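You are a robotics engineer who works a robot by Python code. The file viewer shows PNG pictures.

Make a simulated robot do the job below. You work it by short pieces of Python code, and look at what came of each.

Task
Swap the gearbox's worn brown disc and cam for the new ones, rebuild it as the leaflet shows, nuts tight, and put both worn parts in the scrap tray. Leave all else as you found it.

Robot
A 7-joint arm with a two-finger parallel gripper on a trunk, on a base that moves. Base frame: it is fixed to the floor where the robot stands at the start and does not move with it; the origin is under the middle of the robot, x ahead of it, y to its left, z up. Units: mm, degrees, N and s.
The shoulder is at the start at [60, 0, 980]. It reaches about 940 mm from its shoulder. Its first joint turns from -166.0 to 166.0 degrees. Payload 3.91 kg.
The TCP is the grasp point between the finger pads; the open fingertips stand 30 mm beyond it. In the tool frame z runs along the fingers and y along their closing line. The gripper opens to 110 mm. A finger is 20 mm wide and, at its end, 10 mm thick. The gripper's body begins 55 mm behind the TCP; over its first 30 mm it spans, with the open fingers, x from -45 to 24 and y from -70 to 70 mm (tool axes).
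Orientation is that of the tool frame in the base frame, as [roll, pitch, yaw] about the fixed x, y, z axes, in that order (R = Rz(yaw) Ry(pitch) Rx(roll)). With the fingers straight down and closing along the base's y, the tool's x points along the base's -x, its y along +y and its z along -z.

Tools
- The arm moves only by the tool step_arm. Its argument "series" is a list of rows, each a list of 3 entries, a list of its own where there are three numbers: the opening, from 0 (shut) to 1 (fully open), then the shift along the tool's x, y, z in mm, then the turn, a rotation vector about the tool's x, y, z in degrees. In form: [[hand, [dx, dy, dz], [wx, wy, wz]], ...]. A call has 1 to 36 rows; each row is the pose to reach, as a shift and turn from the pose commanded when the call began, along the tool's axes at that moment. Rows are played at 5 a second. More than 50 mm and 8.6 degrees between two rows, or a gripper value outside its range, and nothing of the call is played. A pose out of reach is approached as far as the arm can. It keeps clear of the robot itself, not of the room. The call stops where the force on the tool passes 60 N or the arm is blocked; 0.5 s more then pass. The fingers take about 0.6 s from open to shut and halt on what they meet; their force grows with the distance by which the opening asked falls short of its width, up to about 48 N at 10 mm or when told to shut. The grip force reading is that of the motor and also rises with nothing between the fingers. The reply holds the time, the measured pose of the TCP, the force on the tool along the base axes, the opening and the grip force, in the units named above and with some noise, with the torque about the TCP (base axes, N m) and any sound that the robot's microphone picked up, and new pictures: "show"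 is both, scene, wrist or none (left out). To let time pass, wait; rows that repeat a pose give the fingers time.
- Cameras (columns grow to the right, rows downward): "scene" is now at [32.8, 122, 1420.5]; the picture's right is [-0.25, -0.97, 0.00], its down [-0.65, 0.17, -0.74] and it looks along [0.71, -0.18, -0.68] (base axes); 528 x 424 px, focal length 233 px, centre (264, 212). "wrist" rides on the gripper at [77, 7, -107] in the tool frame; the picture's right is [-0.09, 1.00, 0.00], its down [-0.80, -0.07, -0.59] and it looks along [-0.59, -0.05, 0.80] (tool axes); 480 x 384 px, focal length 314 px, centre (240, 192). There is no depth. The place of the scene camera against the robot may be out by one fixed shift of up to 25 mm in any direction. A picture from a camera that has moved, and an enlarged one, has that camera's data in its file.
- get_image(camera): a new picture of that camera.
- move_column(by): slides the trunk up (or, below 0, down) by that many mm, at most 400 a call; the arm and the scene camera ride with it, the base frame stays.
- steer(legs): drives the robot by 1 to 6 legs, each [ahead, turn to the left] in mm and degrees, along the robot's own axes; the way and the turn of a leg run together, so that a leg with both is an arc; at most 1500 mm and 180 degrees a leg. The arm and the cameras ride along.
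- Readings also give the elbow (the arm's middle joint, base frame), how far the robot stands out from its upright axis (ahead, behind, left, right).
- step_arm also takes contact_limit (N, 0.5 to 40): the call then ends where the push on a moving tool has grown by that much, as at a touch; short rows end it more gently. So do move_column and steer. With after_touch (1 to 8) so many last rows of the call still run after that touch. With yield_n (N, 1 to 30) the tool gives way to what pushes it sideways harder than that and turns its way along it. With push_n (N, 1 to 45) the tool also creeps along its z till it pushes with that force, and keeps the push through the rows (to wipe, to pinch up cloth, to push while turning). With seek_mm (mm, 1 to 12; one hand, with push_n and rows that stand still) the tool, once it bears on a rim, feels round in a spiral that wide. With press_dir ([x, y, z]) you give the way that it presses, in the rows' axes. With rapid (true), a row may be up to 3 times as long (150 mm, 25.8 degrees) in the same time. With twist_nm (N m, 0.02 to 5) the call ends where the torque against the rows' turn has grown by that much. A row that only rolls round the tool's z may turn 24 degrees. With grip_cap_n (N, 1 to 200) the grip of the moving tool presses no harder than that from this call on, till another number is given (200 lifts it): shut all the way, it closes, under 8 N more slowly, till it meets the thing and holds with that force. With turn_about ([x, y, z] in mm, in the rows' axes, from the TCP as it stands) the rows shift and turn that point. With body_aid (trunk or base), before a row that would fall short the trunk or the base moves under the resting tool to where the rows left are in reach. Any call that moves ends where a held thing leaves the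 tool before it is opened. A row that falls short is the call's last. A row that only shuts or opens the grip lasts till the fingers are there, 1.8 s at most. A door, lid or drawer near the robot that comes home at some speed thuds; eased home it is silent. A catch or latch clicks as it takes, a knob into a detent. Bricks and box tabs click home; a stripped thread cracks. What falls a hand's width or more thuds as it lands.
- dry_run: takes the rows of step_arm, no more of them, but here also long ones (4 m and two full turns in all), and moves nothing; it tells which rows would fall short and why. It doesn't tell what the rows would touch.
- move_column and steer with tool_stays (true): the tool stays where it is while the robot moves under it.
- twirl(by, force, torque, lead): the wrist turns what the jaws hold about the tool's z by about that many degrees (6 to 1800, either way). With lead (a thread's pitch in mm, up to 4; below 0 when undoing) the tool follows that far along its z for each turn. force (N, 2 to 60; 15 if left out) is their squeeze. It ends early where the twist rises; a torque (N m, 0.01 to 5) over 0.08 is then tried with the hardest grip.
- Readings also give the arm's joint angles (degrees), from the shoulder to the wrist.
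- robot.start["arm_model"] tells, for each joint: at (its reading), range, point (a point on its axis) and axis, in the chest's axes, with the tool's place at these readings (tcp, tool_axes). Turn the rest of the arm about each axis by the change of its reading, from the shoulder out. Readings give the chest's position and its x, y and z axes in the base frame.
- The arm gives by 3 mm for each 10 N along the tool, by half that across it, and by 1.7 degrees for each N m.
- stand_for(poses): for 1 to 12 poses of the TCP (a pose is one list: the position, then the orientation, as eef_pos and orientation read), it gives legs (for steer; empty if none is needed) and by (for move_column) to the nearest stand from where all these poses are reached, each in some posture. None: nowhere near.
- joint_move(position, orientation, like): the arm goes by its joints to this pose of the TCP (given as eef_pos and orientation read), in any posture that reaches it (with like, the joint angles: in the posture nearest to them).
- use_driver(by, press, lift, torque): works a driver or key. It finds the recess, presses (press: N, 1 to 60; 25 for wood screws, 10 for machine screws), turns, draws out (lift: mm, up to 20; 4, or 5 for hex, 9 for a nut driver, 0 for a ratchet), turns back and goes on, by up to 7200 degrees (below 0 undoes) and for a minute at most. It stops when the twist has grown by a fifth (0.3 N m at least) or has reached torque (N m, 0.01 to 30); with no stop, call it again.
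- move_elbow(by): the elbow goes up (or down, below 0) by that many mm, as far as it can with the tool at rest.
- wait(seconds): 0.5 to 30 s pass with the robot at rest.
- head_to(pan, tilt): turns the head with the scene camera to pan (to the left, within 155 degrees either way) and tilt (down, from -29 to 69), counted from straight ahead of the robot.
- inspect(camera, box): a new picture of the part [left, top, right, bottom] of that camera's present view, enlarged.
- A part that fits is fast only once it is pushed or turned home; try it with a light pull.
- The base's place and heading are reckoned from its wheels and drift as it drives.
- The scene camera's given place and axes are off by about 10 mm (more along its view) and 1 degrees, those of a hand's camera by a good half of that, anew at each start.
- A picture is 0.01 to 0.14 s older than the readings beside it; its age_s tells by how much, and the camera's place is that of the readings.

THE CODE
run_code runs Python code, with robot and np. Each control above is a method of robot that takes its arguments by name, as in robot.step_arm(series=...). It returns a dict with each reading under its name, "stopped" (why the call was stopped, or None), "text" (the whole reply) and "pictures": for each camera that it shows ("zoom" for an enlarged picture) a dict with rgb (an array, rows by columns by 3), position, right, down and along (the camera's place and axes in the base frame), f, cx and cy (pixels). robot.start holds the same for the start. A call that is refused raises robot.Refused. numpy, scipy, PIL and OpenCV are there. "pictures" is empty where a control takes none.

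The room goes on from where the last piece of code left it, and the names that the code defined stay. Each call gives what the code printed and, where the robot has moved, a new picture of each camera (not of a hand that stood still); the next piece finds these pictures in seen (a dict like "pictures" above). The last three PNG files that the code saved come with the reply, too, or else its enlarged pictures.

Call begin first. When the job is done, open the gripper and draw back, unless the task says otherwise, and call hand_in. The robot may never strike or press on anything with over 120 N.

Request:
begin()

```text
The code runs in /workdir/runs/start0.
clock: 0.0
eef_pos: [370.9, -179.1, 957.3]
orientation: [-180.0, 0.0, -180.0]
ft_force: [-0.6, 0.3, 1.0]
ft_torque: [-0.01, -0.02, 0.02]
width: 110.2
grasp_force: 0.0
joint angles: [33.8, 4.1, 3.8, 125.5, -0.4, 50.4, -29.7]
elbow: [116.3, -31.7, 1356.2]
trunk travel left (down, up): [-425.0, 185.0]
robot x, y, heading: [0.3, 0.6, -0.1]
stands out: [429.0, 250.0, 258.0, 258.0]
chest position: [0.7, 0.2, 980.1]
chest axes: [[1.0, 0.0, 0.0], [0.0, 1.0, 0.0], [0.0, 0.0, 1.0]]
head pan, tilt: [-14.4, 42.5]
at 0 s; pictures: scene, wrist
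```

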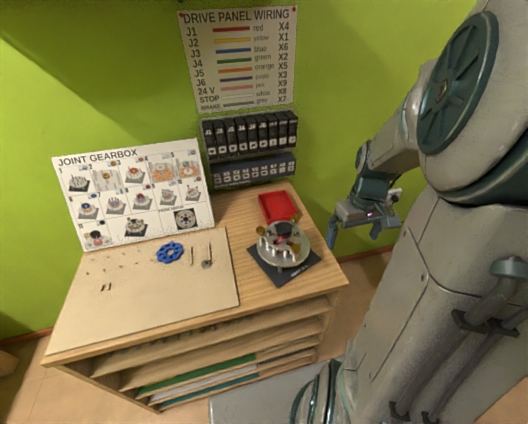

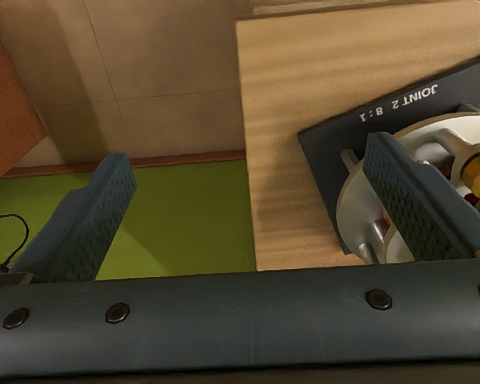

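```python
import PIL.Image as I
print(robot.start.keys())
print(robot.start['arm_model'])
def save(p,name):
    I.fromarray(np.asarray(p['rgb']).astype('uint8')).save(name)
for n,b in [('a',[45,135,220,255]),('b',[235,180,335,290]),('c',[70,225,240,310])]:
    r=robot.inspect(camera='scene',box=b)
    p=r['pictures']['zoom']
    print(p['rgb'].shape,{k:v for k,v in p.items() if k!='rgb'})
    save(p,n+'.png')
```

```text
dict_keys(['stopped', 'text', 'clock', 'eef_pos', 'orientation', 'ft_force', 'ft_torque', 'width', 'grasp_force', 'joint angles', 'elbow', 'trunk travel left (down, up)', 'robot x, y, heading', 'stands out', 'chest position', 'chest axes', 'head pan, tilt', 'pictures', 'arm_model'])
{'at': [33.79, 4.12, 3.85, 125.46, -0.36, 50.43, -29.73], 'range': [[-164.0, 164.0], [-84.0, 118.0], [-147.0, 147.0], [2.0, 147.0], [-164.0, 164.0], [-115.0, 115.0], [-172.0, 172.0]], 'point': [[60.0, 0.0, -159.9], [60.0, 0.0, 0.1], [66.8, -4.6, 113.8], [115.3, -34.0, 376.4], [211.1, -89.0, 334.2], [370.4, -179.9, 182.5], [370.4, -179.9, 112.5]], 'axis': [[0.0, 0.0, -1.0], [0.5562, 0.8311, 0.0], [0.0597, -0.04, 0.9974], [0.4993, 0.8664, 0.0048], [0.6694, -0.3822, -0.637], [0.4958, 0.8684, 0.0], [0.0, 0.0, -1.0]], 'slides': [False, False, False, False, False, False, False], 'tcp': [370.4, -179.9, -22.5], 'tool_axes': [[-1.0, -0.0001, 0.0], [-0.0001, 1.0, 0.0], [0.0, 0.0, -1.0]]}
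(424, 528, 3) {'position': array([  32.8,  122. , 1420.5]), 'right': array([-0.2483, -0.9687,  0.    ]), 'down': array([-0.6545,  0.1678, -0.7372]), 'along': array([ 0.7141, -0.1831, -0.6757]), 'f': 703.6, 'cx': 660.8, 'cy': 263.3, 'age_s': 0.043}
(424, 528, 3) {'position': array([  32.8,  122. , 1420.5]), 'right': array([-0.2483, -0.9687,  0.    ]), 'down': array([-0.6545,  0.1678, -0.7372]), 'along': array([ 0.7141, -0.1831, -0.6757]), 'f': 898.9, 'cx': 183.1, 'cy': 123.3, 'age_s': 0.043}
(424, 528, 3) {'position': array([  32.8,  122. , 1420.5]), 'right': array([-0.2483, -0.9687,  0.    ]), 'down': array([-0.6545,  0.1678, -0.7372]), 'along': array([ 0.7141, -0.1831, -0.6757]), 'f': 724.3, 'cx': 602.5, 'cy': 39.6, 'age_s': 0.043}
at 0 s; pictures: a.png, b.png, c.png
```

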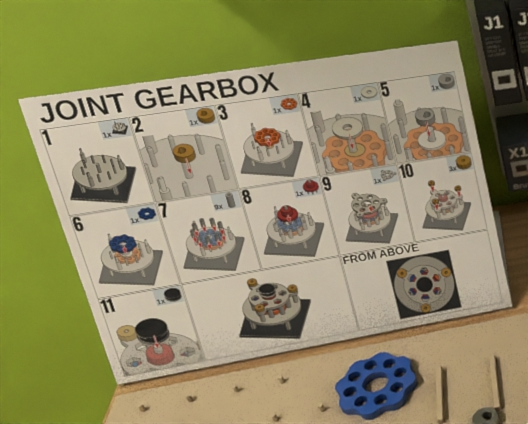

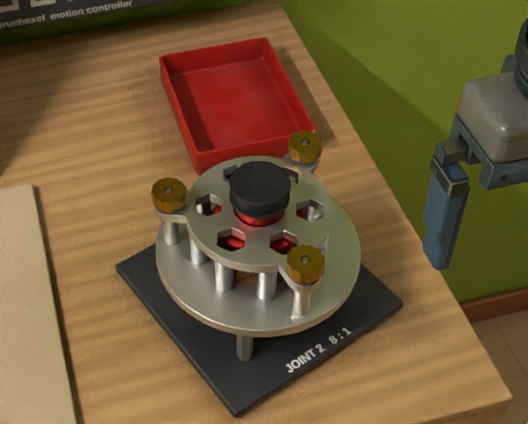

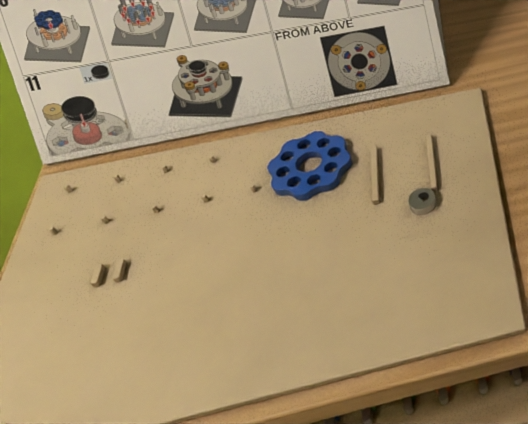

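```python
def zoom(cam,b,name=None,scale=2):
    r=robot.inspect(camera=cam,box=b)
    p=r['pictures']['zoom']
    if name:
        im=I.fromarray(np.asarray(p['rgb']).astype('uint8'))
        im=im.resize((im.width*scale,im.height*scale),I.LANCZOS); im.save(name)
    return p
zoom('scene',[55,160,135,224],'a.png');zoom('scene',[125,150,205,214],'b.png');zoom('scene',[75,195,155,259],'c.png')
```

```text
at 0 s; pictures: a.png, b.png, c.png
```

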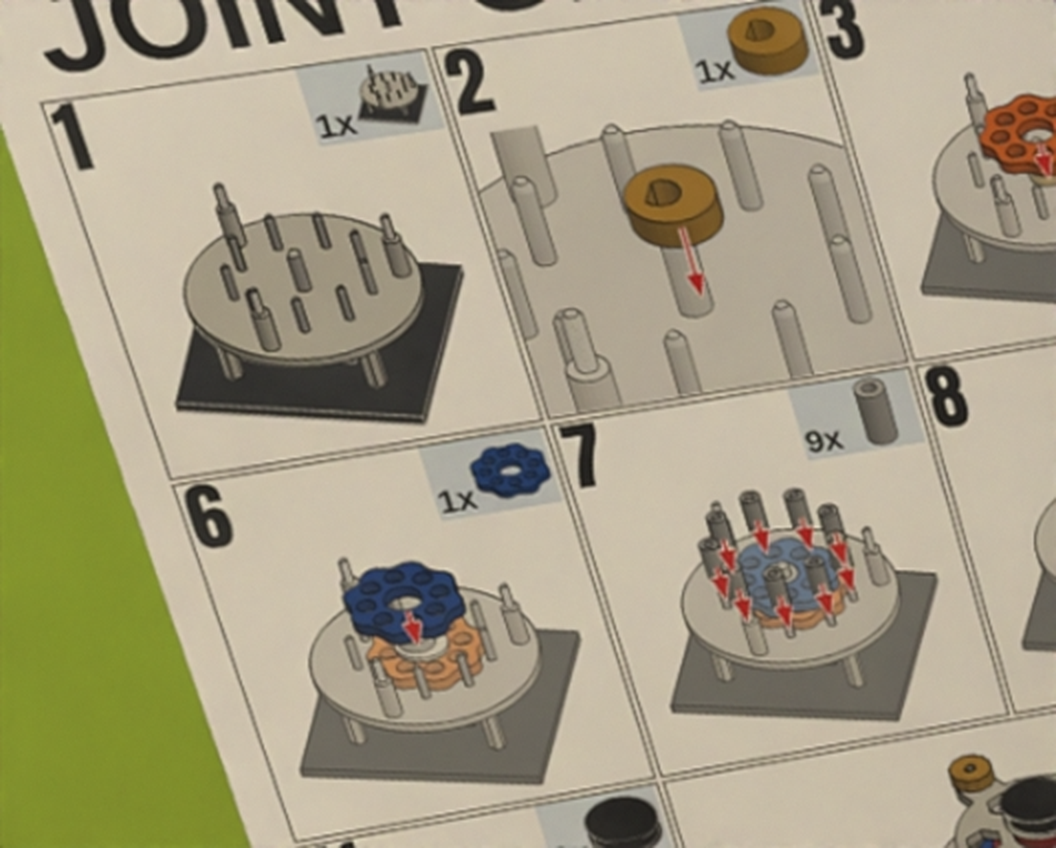

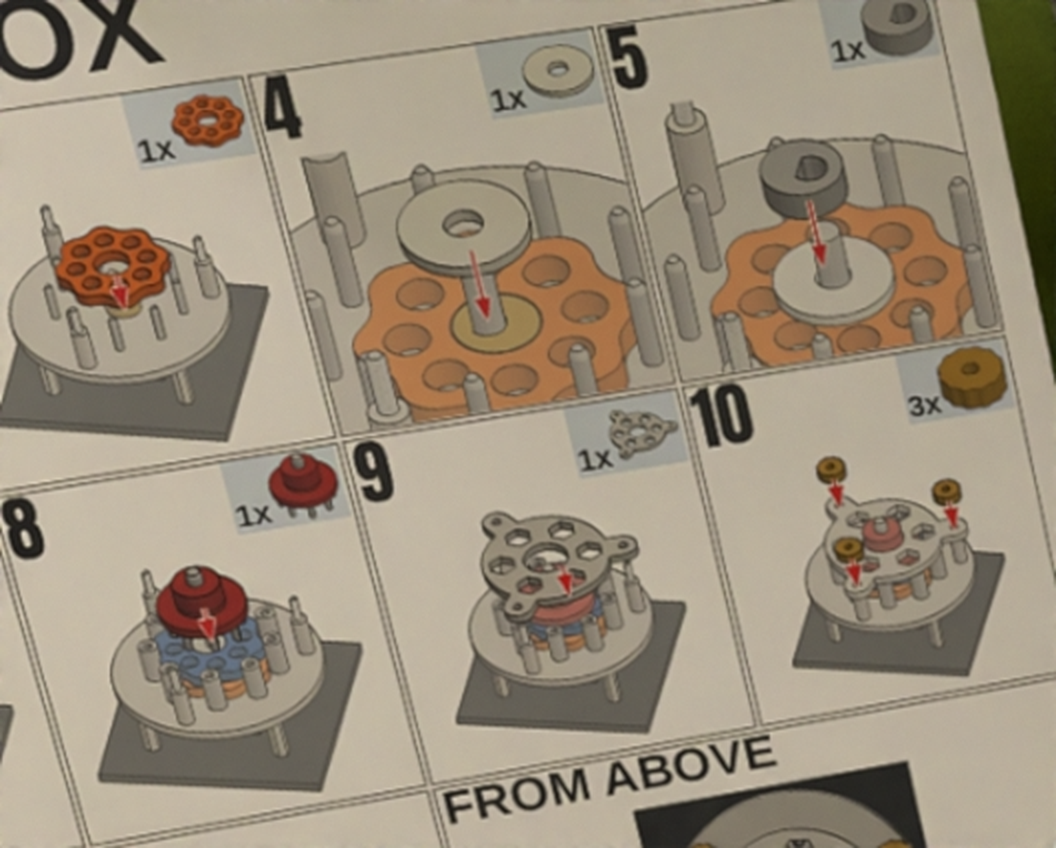

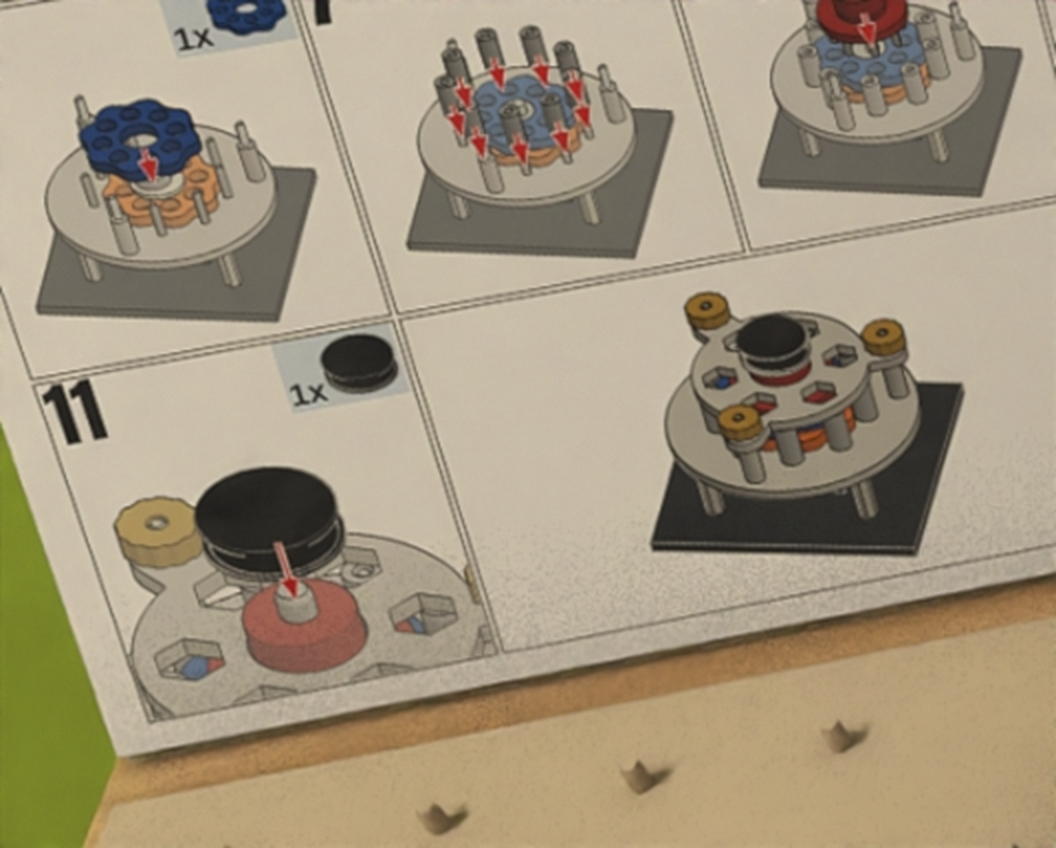

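```python
from scipy.spatial.transform import Rotation as Ro
import cv2, time
np.set_printoptions(precision=2,suppress=True,linewidth=150)
def ray(p,u,v):
    d=np.array(p['along'])+np.array(p['right'])*(u-p['cx'])/p['f']+np.array(p['down'])*(v-p['cy'])/p['f']
    return np.array(p['position'],float),d/np.linalg.norm(d)
def onz(p,u,v,z):
    o,d=ray(p,u,v); return o+d*(z-o[2])/d[2]
def proj(p,X):
    X=np.asarray(X,float)-np.array(p['position'])
    z=X@np.array(p['along'])
    return np.stack([p['cx']+p['f']*(X@np.array(p['right']))/z,p['cy']+p['f']*(X@np.array(p['down']))/z],-1)
def tri(obs):
    A=np.zeros((3,3));b=np.zeros(3)
    rs=[ray(*o) for o in obs]
    for o,d in rs:
        M=np.eye(3)-np.outer(d,d);A+=M;b+=M@o
    X=np.linalg.solve(A,b)
    return X,[float(np.linalg.norm(np.cross(X-o,d))) for o,d in rs]
S=robot.start['pictures']['scene'];W=robot.start['pictures']['wrist']
print({k:v for k,v in W.items() if k!='rgb'})
print('table corner',tri([(S,349,284),(W,236,20)]))
print('base corner',tri([(S,321.5,259),(W,297,133)]))
print(robot.start['text'])
```

```text
{'position': array([ 293.8, -172.3, 1065.3]), 'right': array([ 0.09,  1.  , -0.  ]), 'down': array([ 0.8 , -0.07,  0.59]), 'along': array([ 0.59, -0.05, -0.8 ]), 'f': 314.5, 'cx': 240.0, 'cy': 192.0, 'age_s': 0.046}
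table corner (array([ 314.26, -183.87,  839.46]), [11.700828706504078, 11.70082870650413])
base corner (array([ 391.42, -141.77,  860.62]), [4.104564383300878, 4.104564383300846])
clock: 0.0
eef_pos: [370.9, -179.1, 957.3]
orientation: [-180.0, 0.0, -180.0]
ft_force: [-0.6, 0.3, 1.0]
ft_torque: [-0.01, -0.02, 0.02]
width: 110.2
grasp_force: 0.0
joint angles: [33.8, 4.1, 3.8, 125.5, -0.4, 50.4, -29.7]
elbow: [116.3, -31.7, 1356.2]
trunk travel left (down, up): [-425.0, 185.0]
robot x, y, heading: [0.3, 0.6, -0.1]
stands out: [429.0, 250.0, 258.0, 258.0]
chest position: [0.7, 0.2, 980.1]
chest axes: [[1.0, 0.0, 0.0], [0.0, 1.0, 0.0], [0.0, 0.0, 1.0]]
head pan, tilt: [-14.4, 42.5]
at 0 s; pictures: none, as the robot has not moved
```

```python
R0=np.diag([-1.,1,-1])
def Rz(a): return Ro.from_euler('z',a,degrees=True).as_matrix()
def RT(psi=0,tilt=0):
    # tilt>0: about tool y so that the camera looks more straight down
    return Rz(psi)@R0@Ro.from_euler('y',tilt,degrees=True).as_matrix()
class St: pass
st=St(); st.p=np.array(robot.start['eef_pos'],float); st.R=R0.copy(); st.g=1.0; st.last=robot.start
def meas(r): return np.array(r['eef_pos'],float),Ro.from_euler('xyz',r['orientation'],degrees=True).as_matrix()
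def rep(r,tag=''):
    p,R=meas(r)
    e=Ro.from_matrix(R@st.R.T).as_rotvec(degrees=True)
    print(tag,'t=%.1f'%r['clock'],'p',p,'cmd',st.p,'rerr',e,'F',r['ft_force'],'T',r['ft_torque'],'w',r['width'],'gf',r['grasp_force'],'stop:',r['stopped'])
    extra=[l for l in r['text'].split('\n') if l.split(':')[0] not in ('clock','eef_pos','orientation','ft_force','ft_torque','width','grasp_force','joint angles','elbow','trunk travel left (down, up)','robot x, y, heading','stands out','chest position','chest axes','head pan, tilt')]
    if extra: print('   ',extra)
def sync(r):
    st.p,st.R=meas(r)
def rows_to(p,R,g,step,rstep,n=None):
    d=st.R.T@(np.asarray(p,float)-st.p); w=Ro.from_matrix(st.R.T@R).as_rotvec(degrees=True)
    if n is None: n=int(max(1,np.ceil(np.linalg.norm(d)/step),np.ceil(np.linalg.norm(w)/rstep)))
    return [[float(g),(d*(i+1)/n).tolist(),(w*(i+1)/n).tolist()] for i in range(n)]
def go(p=None,R=None,g=None,step=30,rstep=8,hold=0,quiet=False,**kw):
    p=st.p.copy() if p is None else np.asarray(p,float); R=st.R if R is None else R; g=st.g if g is None else g
    rows=rows_to(p,R,g,step,rstep)
    if len(rows)+hold>36:
        n=len(rows); k=30
        pm=st.p+(p-st.p)*k/n; Rm=st.R@Ro.from_rotvec(rows[k-1][2],degrees=True).as_matrix()
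        r=go(pm,Rm,g,step*1.001,rstep*1.001,0,True,**kw)
        if r['stopped']: rep(r); return r
        return go(p,R,g,step,rstep,hold,quiet,**kw)
    rows+= [rows[-1]]*hold
    r=robot.step_arm(series=rows,**kw); st.last=r; st.g=g
    if r['stopped']: sync(r)
    else: st.p=p.copy(); st.R=R.copy()
    if not quiet or r['stopped']: rep(r)
    return r
def pic(cam='wrist',name=None,scale=2):
    p=robot.get_image(camera=cam)['pictures'][cam]
    if name:
        im=I.fromarray(np.asarray(p['rgb']).astype('uint8')); im.resize((im.width*scale,im.height*scale),I.LANCZOS).save(name)
    return p
go([371,-179,1060])
go([430,-40,1060],hold=2)
```

```text
t=1.3 p [ 370.3 -180.8 1060.2] cmd [ 371. -179. 1060.] rerr [-0. -0.  0.] F [-0.2, 0.5, -0.3] T [-0.01, 0.0, 0.0] w 110.2 gf 0.0 stop: None
    ["joints allow a turn about the tool's z of: [200.0, -140.0]"]
 t=3.0 p [ 428.9  -41.1 1060. ] cmd [ 430.  -40. 1060.] rerr [-0.1  0.1  0. ] F [0.2, -0.4, 0.0] T [0.04, 0.02, 0.0] w 110.2 gf 0.0 stop: None
    ['mean force: [0.3, 0.41, 0.13]', "joints allow a turn about the tool's z of: [170.0, -160.0]"]
at 3 s; pictures: scene, wrist
```

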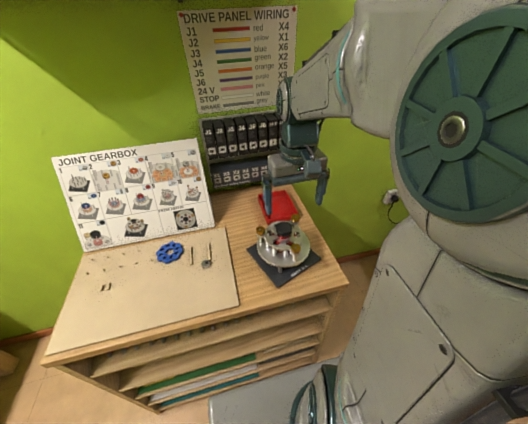

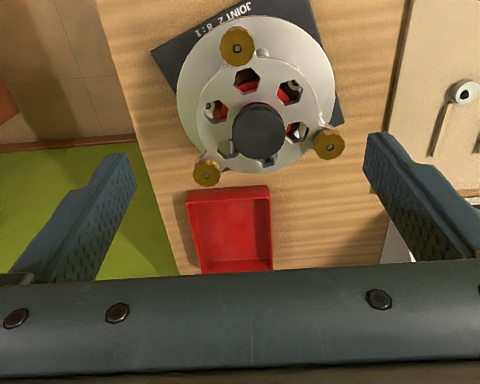

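```python
P=[]
for i in range(8):
    r=robot.wait(seconds=0.5); P.append(r['eef_pos']+r['orientation'])
P=np.array(P); print(P); print(P[:,:3].mean(0),P[:,:3].std(0))
r=robot.get_image(camera='wrist'); print(r.keys())
p=zoom('wrist',[140,0,380,192],'a.png')
```

```text
[[ 428.8  -41.3 1060.1 -180.     0.  -180. ]
 [ 428.8  -41.3 1060.1 -180.     0.  -180. ]
 [ 428.8  -41.3 1060.1 -180.     0.  -180. ]
 [ 428.8  -41.3 1060.1 -180.     0.  -180. ]
 [ 428.8  -41.3 1060.1 -180.     0.  -180. ]
 [ 428.8  -41.3 1060.1 -180.     0.  -180. ]
 [ 428.8  -41.3 1060.1 -180.     0.  -180. ]
 [ 428.8  -41.3 1060.1 -180.     0.  -180. ]]
[ 428.8  -41.3 1060.1] [0. 0. 0.]
dict_keys(['stopped', 'text', 'taken', 'pictures'])
at 7 s; pictures: scene, wrist, a.png
```

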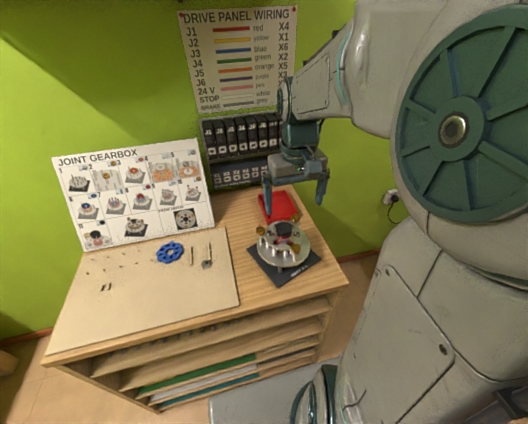

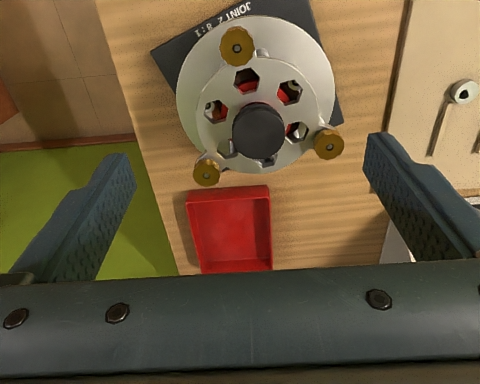

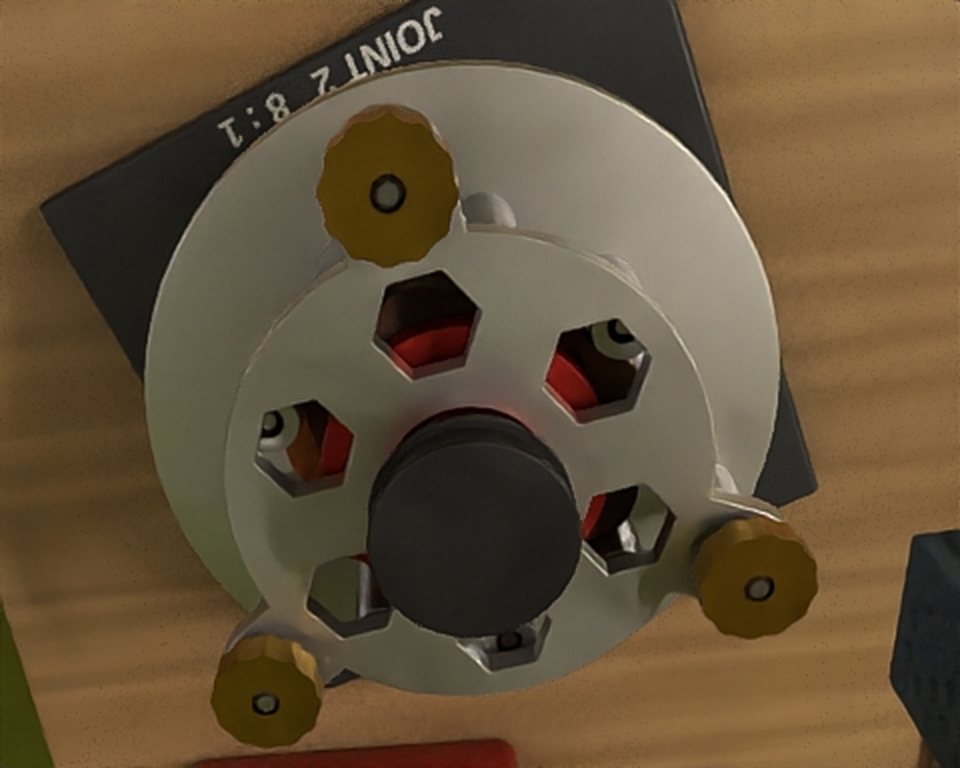

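```python
def hires(k=2,box=(0,0,480,288),cam='wrist'):
    Wd,Hd=(480,384) if cam=='wrist' else (528,424)
    tw,th=Wd/k,Hd/k
    l,t,rr,b=box
    nx=int(np.ceil((rr-l)/tw-1e-6)); ny=int(np.ceil((b-t)/th-1e-6))
    l=min(l,Wd-nx*tw); t=min(t,Hd-ny*th)
    img=np.zeros((ny*Hd,nx*Wd,3),np.uint8); out=None
    for j in range(ny):
        for i in range(nx):
            p=robot.inspect(camera=cam,box=[l+i*tw,t+j*th,l+(i+1)*tw,t+(j+1)*th])['pictures']['zoom']
            img[j*Hd:(j+1)*Hd,i*Wd:(i+1)*Wd]=p['rgb']
            if out is None: out=dict(p)
    out['rgb']=img
    r=st.last; out['tp'],out['tR']=meas(r); out['cmd']=st.p.copy(); out['cR']=st.R.copy()
    return out
def show(p,name,scale=1):
    im=I.fromarray(np.asarray(p['rgb'] if isinstance(p,dict) else p).astype('uint8'))
    if scale!=1: im=im.resize((int(im.width*scale),int(im.height*scale)),I.LANCZOS)
    im.save(name)
st.p=np.array([428.8,-41.3,1060.1])
V=[]
t0=time.time()
V.append(hires(3,(0,0,480,256)))
print(time.time()-t0,{k:v for k,v in V[0].items() if k!='rgb'})
for pos,psi,tilt in [([410,-40,1030],0,0),([430,-80,1040],45,0),([450,-80,1040],90,0),([430,-10,1040],-45,0),([450,-10,1040],-90,0),([460,-45,1030],0,20)]:
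    go(pos,RT(psi,tilt),hold=3)
    V.append(hires(3,(0,0,480,256)))
show(np.vstack([np.hstack([V[i]['rgb'],V[i+1]['rgb']]) for i in (1,3,5)]),'a.png',0.5)
```

```text
5.819279432296753 {'position': array([ 352.7,  -33.4, 1168. ]), 'right': array([0.09, 1.  , 0.  ]), 'down': array([ 0.8 , -0.07,  0.59]), 'along': array([ 0.59, -0.05, -0.8 ]), 'f': 943.6, 'cx': 720.0, 'cy': 576.0, 'age_s': 0.026, 'tp': array([ 428.9,  -41.1, 1060. ]), 'tR': array([[-1., -0., -0.],
       [-0.,  1., -0.],
       [ 0., -0., -1.]]), 'cmd': array([ 428.8,  -41.3, 1060.1]), 'cR': array([[-1.,  0.,  0.],
       [ 0.,  1.,  0.],
       [ 0.,  0., -1.]])}
 t=8.1 p [ 409.3  -39.2 1030.6] cmd [ 410.  -40. 1030.] rerr [-0. -0.  0.] F [-0.5, -0.1, 0.2] T [0.02, 0.04, 0.04] w 110.2 gf 0.0 stop: None
    ['mean force: [-0.12, 0.03, -0.2]', "joints allow a turn about the tool's z of: [180.0, -160.0]"]
 t=10.0 p [ 431.4  -80.1 1039.7] cmd [ 430.  -80. 1040.] rerr [ 0.07  0.21 -0.1 ] F [0.5, 0.2, 0.3] T [0.02, -0.01, -0.02] w 110.2 gf 0.1 stop: None
    ['mean force: [0.05, -0.3, 0.0]', "joints allow a turn about the tool's z of: [230.0, -110.0]"]
 t=11.9 p [ 449.7  -80.  1040.1] cmd [ 450.  -80. 1040.] rerr [ 0.   0.  -0.1] F [-0.7, 0.0, 0.5] T [0.02, 0.01, 0.02] w 110.2 gf 0.1 stop: None
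    ['mean force: [-0.02, -0.08, -0.31]', "joints allow a turn about the tool's z of: [270.0, -70.0]"]
 t=16.0 p [ 430.4   -9.3 1041.2] cmd [ 430.  -10. 1040.] rerr [-0.   -0.14 -0.1 ] F [-0.6, 0.1, 0.1] T [0.03, 0.0, 0.01] w 110.2 gf 0.0 stop: None
    ['mean force: [0.0, -0.11, 0.08]', "joints allow a turn about the tool's z of: [120.0, -210.0]"]
 t=17.9 p [ 450.2   -9.2 1039.9] cmd [ 450.  -10. 1040.] rerr [-0.1  0.1 -0. ] F [-0.2, 0.7, 0.3] T [-0.01, 0.04, 0.0] w 110.2 gf 0.0 stop: None
    ['mean force: [-0.12, 0.2, -0.16]', "joints allow a turn about the tool's z of: [80.0, -260.0]"]
 t=21.0 p [ 461.7  -44.4 1029.6] cmd [ 460.  -45. 1030.] rerr [-0.09 -0.1   0.13] F [1.1, -0.3, 0.1] T [-0.02, 0.02, 0.03] w 110.2 gf 0.0 stop: None
    ['mean force: [0.18, 0.06, -0.19]', "joints allow a turn about the tool's z of: [180.0, -220.0]"]
at 21 s; pictures: scene, wrist, a.png
```

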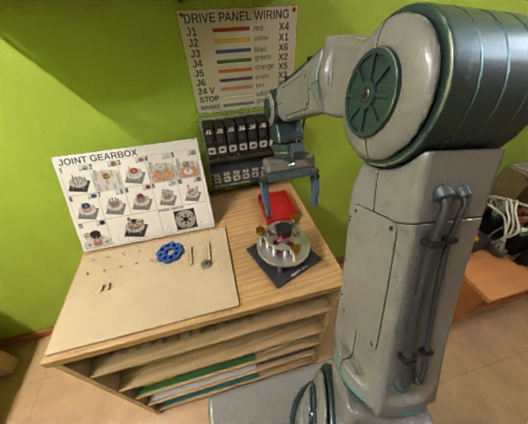

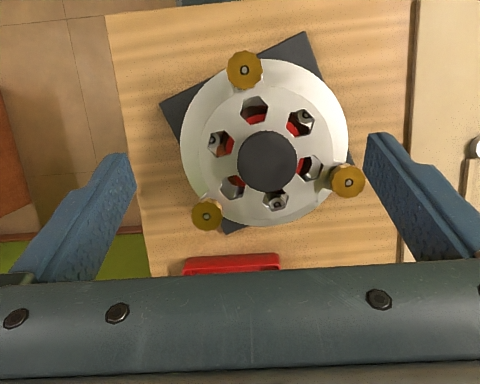

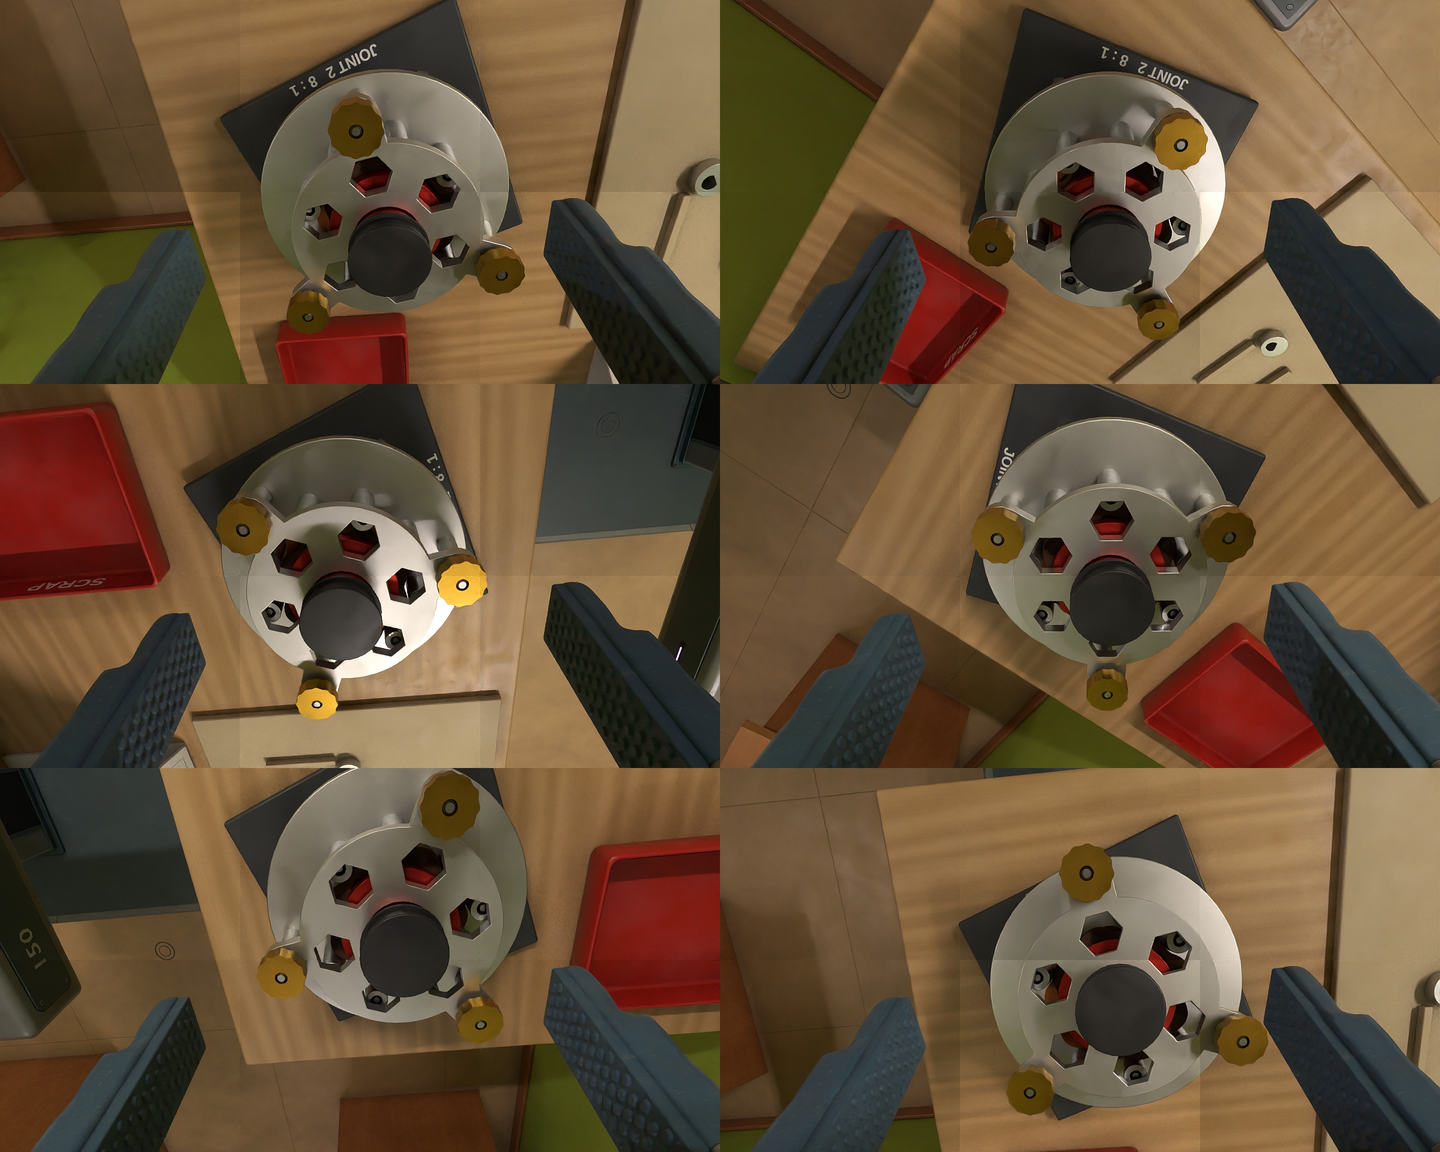

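```python
from scipy import ndimage as ndi
from scipy.optimize import least_squares
# nuts: A near robot, B left (toward mat), C far right
ap={0:[(236.5*3,48*3),(329.5*3,147*3),(206*3,176*3)],
1:[(712,262),(1004,550),(614,633)],2:[(922,290),(877,648),(542,494)],
3:[(924,402),(633,640),(486,293)],4:[(551,311),(1018,306),(773,621)],5:[(561,421),(899,79),(960,513)],6:[(733,211),(1045,547),(618,650)]}
def hole(p,u,v,h=30):
    u,v=int(round(u)),int(round(v))
    c=p['rgb'][v-h:v+h,u-h:u+h].astype(float)
    c=ndi.gaussian_filter(c,(0.7,0.7,0))
    s=(c[...,0]-c[...,2])
    thr=np.median(s)*0.55
    m=ndi.binary_fill_holes(s<thr)
    L,n=ndi.label(m); 
    k=L[h,h]
    yy,xx=np.nonzero(L==k)
    return (u-h+xx.mean()+0.5,v-h+yy.mean()+0.5,np.sqrt(len(xx)/np.pi)),c
obs={};cr=[]
for i in ap:
    row=[]
    for j,(u,v) in enumerate(ap[i]):
        o,c=hole(V[i],u,v); obs[i,j]=o[:2]; print(i,j,np.array(o))
        c=cv2.resize(c.astype('uint8'),None,fx=3,fy=3,interpolation=cv2.INTER_CUBIC)
        cv2.circle(c,(int((o[0]-round(u)+30)*3),int((o[1]-round(v)+30)*3)),int(o[2]*3),(0,255,255),1); row.append(c)
    cr.append(np.vstack(row))
show(np.hstack(cr),'a.png')
for v in V:
    print(v['cR'].T@(v['position']-v['tp']), v['tR'].T@np.array([v['right'],v['down'],v['along']]).T[:,2]*100)
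```

```text
0 0 [711.06 145.68  14.18]
0 1 [989.98 442.14  10.03]
0 2 [619.74 527.49   9.18]
1 0 [712.34 263.51  14.27]
1 1 [1004.15  552.33   10.  ]
1 2 [616.08 635.5    9.17]
2 0 [922.14 290.63  13.41]
2 1 [878.29 650.01   8.61]
2 2 [542.18 495.83  10.39]
3 0 [925.19 402.29  11.91]
3 1 [633.83 641.23   8.97]
3 2 [485.8  293.03  13.24]
4 0 [554.77 310.96  12.96]
4 1 [1018.56  308.22   12.54]
4 2 [774.71 622.33   9.15]
5 0 [562.37 420.71  11.64]
5 1 [899.86  79.55  16.29]
5 2 [961.81 513.97  10.33]
6 0 [733.3  210.68  14.72]
6 1 [1046.46  548.17   12.58]
6 2 [619.89 650.08  11.59]
[  76.2    7.7 -108. ] [-59.36  -5.02  80.32]
[  74.5    8.5 -108.6] [-59.35  -5.27  80.31]
[  76.93    6.36 -106.7 ] [-59.22  -5.35  80.4 ]
[  76.8    4.5 -107. ] [-59.16  -5.21  80.46]
[  76.3     7.99 -107.  ] [-59.26  -5.25  80.38]
[  77.5    8.8 -108.2] [-59.09  -5.35  80.49]
[  77.86    6.7  -109.26] [-59.21  -5.53  80.4 ]
at 21 s; pictures: a.png
```

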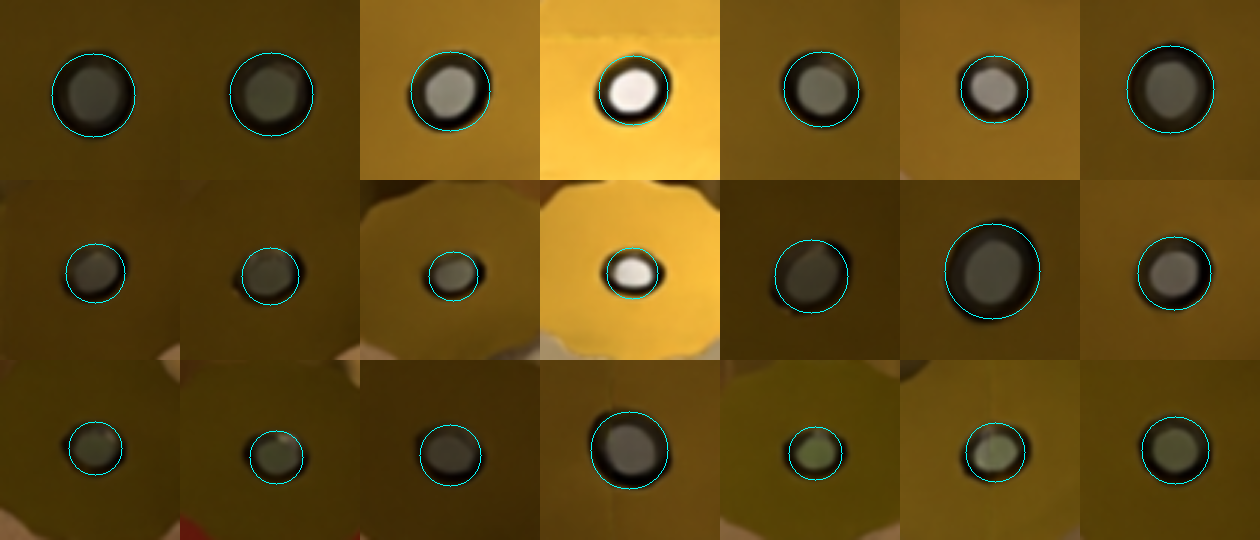

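```python
Cn=np.mean([v['cR'].T@np.array([v['right'],v['down'],v['along']]).T for v in V],0)
Cn=Ro.from_matrix(Cn).as_matrix(); tn=np.array([77,7,-107.])
print(Cn*100)
def camof(v,x,mode='cmd'):
    P,R=(v['cmd'],v['cR']) if mode=='cmd' else (v['tp'],v['tR'])
    C=R@Cn@Ro.from_rotvec(x[3:6],degrees=True).as_matrix()
    q=dict(v); q['position']=P+R@(tn+x[:3]); q['right'],q['down'],q['along']=C.T
    if len(x)>6: q['f']=v['f']*(1+x[6]/100)
    return q
for mode in ('cmd','meas'):
  for nf in (6,7):
    X0=np.array([tri([(V[i],*obs[i,j]) for i in range(7)])[0] for j in range(3)])
    def res(x):
        X=x[nf:].reshape(3,3)
        return np.concatenate([proj(camof(V[i],x[:nf],mode),X[j])-obs[i,j] for (i,j) in obs])
    s=least_squares(res,np.r_[np.zeros(nf),X0.ravel()])
    X=s.x[nf:].reshape(3,3)
    sd=np.sqrt(np.diag(np.linalg.inv(s.jac.T@s.jac)))*np.sqrt((s.fun**2).mean())
    print(mode,s.x[:nf],'rms',np.sqrt((s.fun**2).mean()));print(sd[:nf+3]);print(X,X.mean(0),np.linalg.norm(X-X.mean(0),axis=1))
    if nf==6: print(s.fun.reshape(7,6))
print(np.array([v['tp']-v['cmd'] for v in V]))
```

```text
[[ -8.87 -80.06 -59.25]
 [ 99.61  -7.1   -5.32]
 [  0.05 -59.49  80.38]]
cmd [-3.5  -4.64  7.28  0.8   0.5  -0.48] rms 1.10493710694028
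[1.47 1.28 1.44 0.26 0.34 0.38 0.38 0.43 0.57]
[[402.88 -43.98 916.37]
 [488.06  29.46 916.06]
 [509.04 -80.88 916.  ]] [466.66 -31.8  916.15] [64.93 64.89 64.84]
[[ 1.63 -1.59  0.46 -1.76  1.18 -1.09]
 [ 0.75 -0.59  1.05  0.85  0.67  0.93]
 [-1.91 -0.47 -2.18 -0.61 -1.1  -2.18]
 [-0.68  0.86 -0.4   0.28  1.1   0.2 ]
 [ 1.37  1.06  0.88  1.73  0.88  1.57]
 [-1.2   1.06 -1.07 -0.43 -0.71  0.05]
 [-1.07 -0.14 -0.07 -0.99  0.41  1.32]]
cmd [-3.7  -4.66  7.65  0.78  0.5  -0.49 -0.19] rms 1.1046125692535944
[1.91 1.28 2.8  0.28 0.34 0.38 1.19 0.38 0.43 0.57]
[[402.88 -43.99 916.36]
 [488.04  29.46 916.1 ]
 [509.05 -80.88 915.99]] [466.65 -31.8  916.15] [64.93 64.89 64.85]
meas [-1.28 -4.43  9.24  0.66  0.34  0.15] rms 1.3238896990878994
[1.76 1.55 1.75 0.31 0.4  0.45 0.45 0.52 0.69]
[[402.27 -43.16 911.  ]
 [489.73  30.61 910.93]
 [509.75 -81.98 910.77]] [467.25 -31.51 910.9 ] [66.02 66.06 65.98]
[[ 2.86  0.46  1.78  0.43  1.44  1.02]
 [-0.04  1.69 -0.83  1.35 -0.24  1.42]
 [ 0.99 -3.82  0.57 -1.96  0.17 -2.97]
 [-2.12  0.71 -1.19  1.16 -0.57  1.2 ]
 [ 0.19 -0.64 -1.61 -1.28 -0.55 -1.65]
 [-0.26  1.65  0.87  0.29 -0.1   0.65]
 [-0.79 -0.24 -0.15 -0.16 -0.54  0.7 ]]
meas [-1.47 -4.45  9.61  0.65  0.34  0.15 -0.18] rms 1.3236366815341931
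[2.3  1.55 3.38 0.33 0.4  0.45 1.42 0.45 0.52 0.7 ]
[[402.27 -43.16 910.99]
 [489.71  30.61 910.96]
 [509.76 -81.98 910.76]] [467.24 -31.51 910.9 ] [66.01 66.06 65.99]
[[ 0.1  0.2 -0.1]
 [-0.7  0.8  0.6]
 [ 1.4 -0.1 -0.3]
 [-0.3  0.   0.1]
 [ 0.4  0.7  1.2]
 [ 0.2  0.8 -0.1]
 [ 1.7  0.6 -0.4]]
at 21 s; pictures: none, as the robot has not moved
```

```python
cal=np.array([-3.5,-4.64,7.28,0.8,0.5,-0.48])
def C(v): return camof(v,cal)
print('table corner',tri([(C(V[4]),234,356),(C(V[5]),490,590),(C(V[6]),316,44)]))
print('base corner',tri([(C(V[1]),441,236),(C(V[2]),610,18),(C(V[6]),479,314),(C(V[5]),450,114)]))
print('knob',tri([(C(V[1]),778,517),(C(V[2]),780,506),(C(V[3]),683,487),(C(V[4]),783,442),(C(V[5]),808,368),(C(V[6]),801,486)]))
for n,(u,v) in dict(disc=(169.5,252),cam=(206.5,264),mat1=(239,306),mat2=(226,228),mat3=(84,254),mat4=(45,356),short=(106,287),peg1=(93,261),peg9=(152,260),tray=(278,205),leafL=(52,156),leafBL=(84,252),leafBR=(215,226)).items():
    print(n,onz(S,u,v,830))
```

```text
table corner (array([ 332.12, -177.46,  805.92]), [1.6502080450721974, 1.72566600567997, 1.2356669137455325])
base corner (array([401.61, -77.33, 919.91]), [26.640397158595007, 56.850632323025025, 33.298626358432514, 107.64228756476433])
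knob (array([466.29, -31.24, 924.57]), [1.166670976763505, 0.9777168204014132, 2.139300115298152, 0.8170520532137064, 0.9215856913307647, 0.6423179242978704])
disc [549.91 297.37 830.  ]
cam [475.19 187.49 830.  ]
mat1 [322.27 114.95 830.  ]
mat2 [609.78 110.83 830.  ]
mat3 [608.26 556.46 830.  ]
mat4 [316.39 555.5  830.  ]
short [467.42 463.05 830.  ]
peg1 [572.15 521.89 830.  ]
peg9 [531.38 348.   830.  ]
tray [ 682.27 -100.52  830.  ]
leafL [1331.81  900.27  830.  ]
leafBL [616.93 558.82 830.  ]
leafBR [629.06 147.03 830.  ]
at 21 s; pictures: none, as the robot has not moved
```

```python
go([450,60,1030],RT(0),quiet=True)
M=[]
for pos,psi,tilt in [([470,230,940],0,0),([490,250,920],0,25),([490,430,940],0,20)]:
    go(pos,RT(psi,tilt),hold=3)
    M.append(hires(3,(0,0,480,256)))
for i,n in enumerate('abc'): show(M[i],n+'.png')
```

```text
t=24.3 p [471.3 230.7 940.8] cmd [470. 230. 940.] rerr [0.1 0.1 0.1] F [-0.2, 0.1, -0.3] T [0.0, -0.02, 0.02] w 110.2 gf 0.0 stop: None
    ['mean force: [0.32, 0.33, -0.18]', "joints allow a turn about the tool's z of: [150.0, -250.0]"]
 t=25.8 p [490.5 249.8 920.5] cmd [490. 250. 920.] rerr [-0.09  0.2   0.34] F [-0.1, -0.9, 0.2] T [-0.02, -0.01, 0.0] w 110.2 gf 0.1 stop: None
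    ['mean force: [0.02, -0.01, -0.09]', "joints allow a turn about the tool's z of: [190.0, -250.0]"]
 t=28.0 p [490.7 430.  941.5] cmd [490. 430. 940.] rerr [-0.19  0.1  -0.23] F [-0.3, -0.2, 0.2] T [0.0, 0.02, -0.02] w 110.2 gf 0.1 stop: None
    ['mean force: [0.12, 0.16, 0.19]', "joints allow a turn about the tool's z of: [140.0, -240.0]"]
at 28 s; pictures: scene, wrist, a.png, b.png, c.png
```

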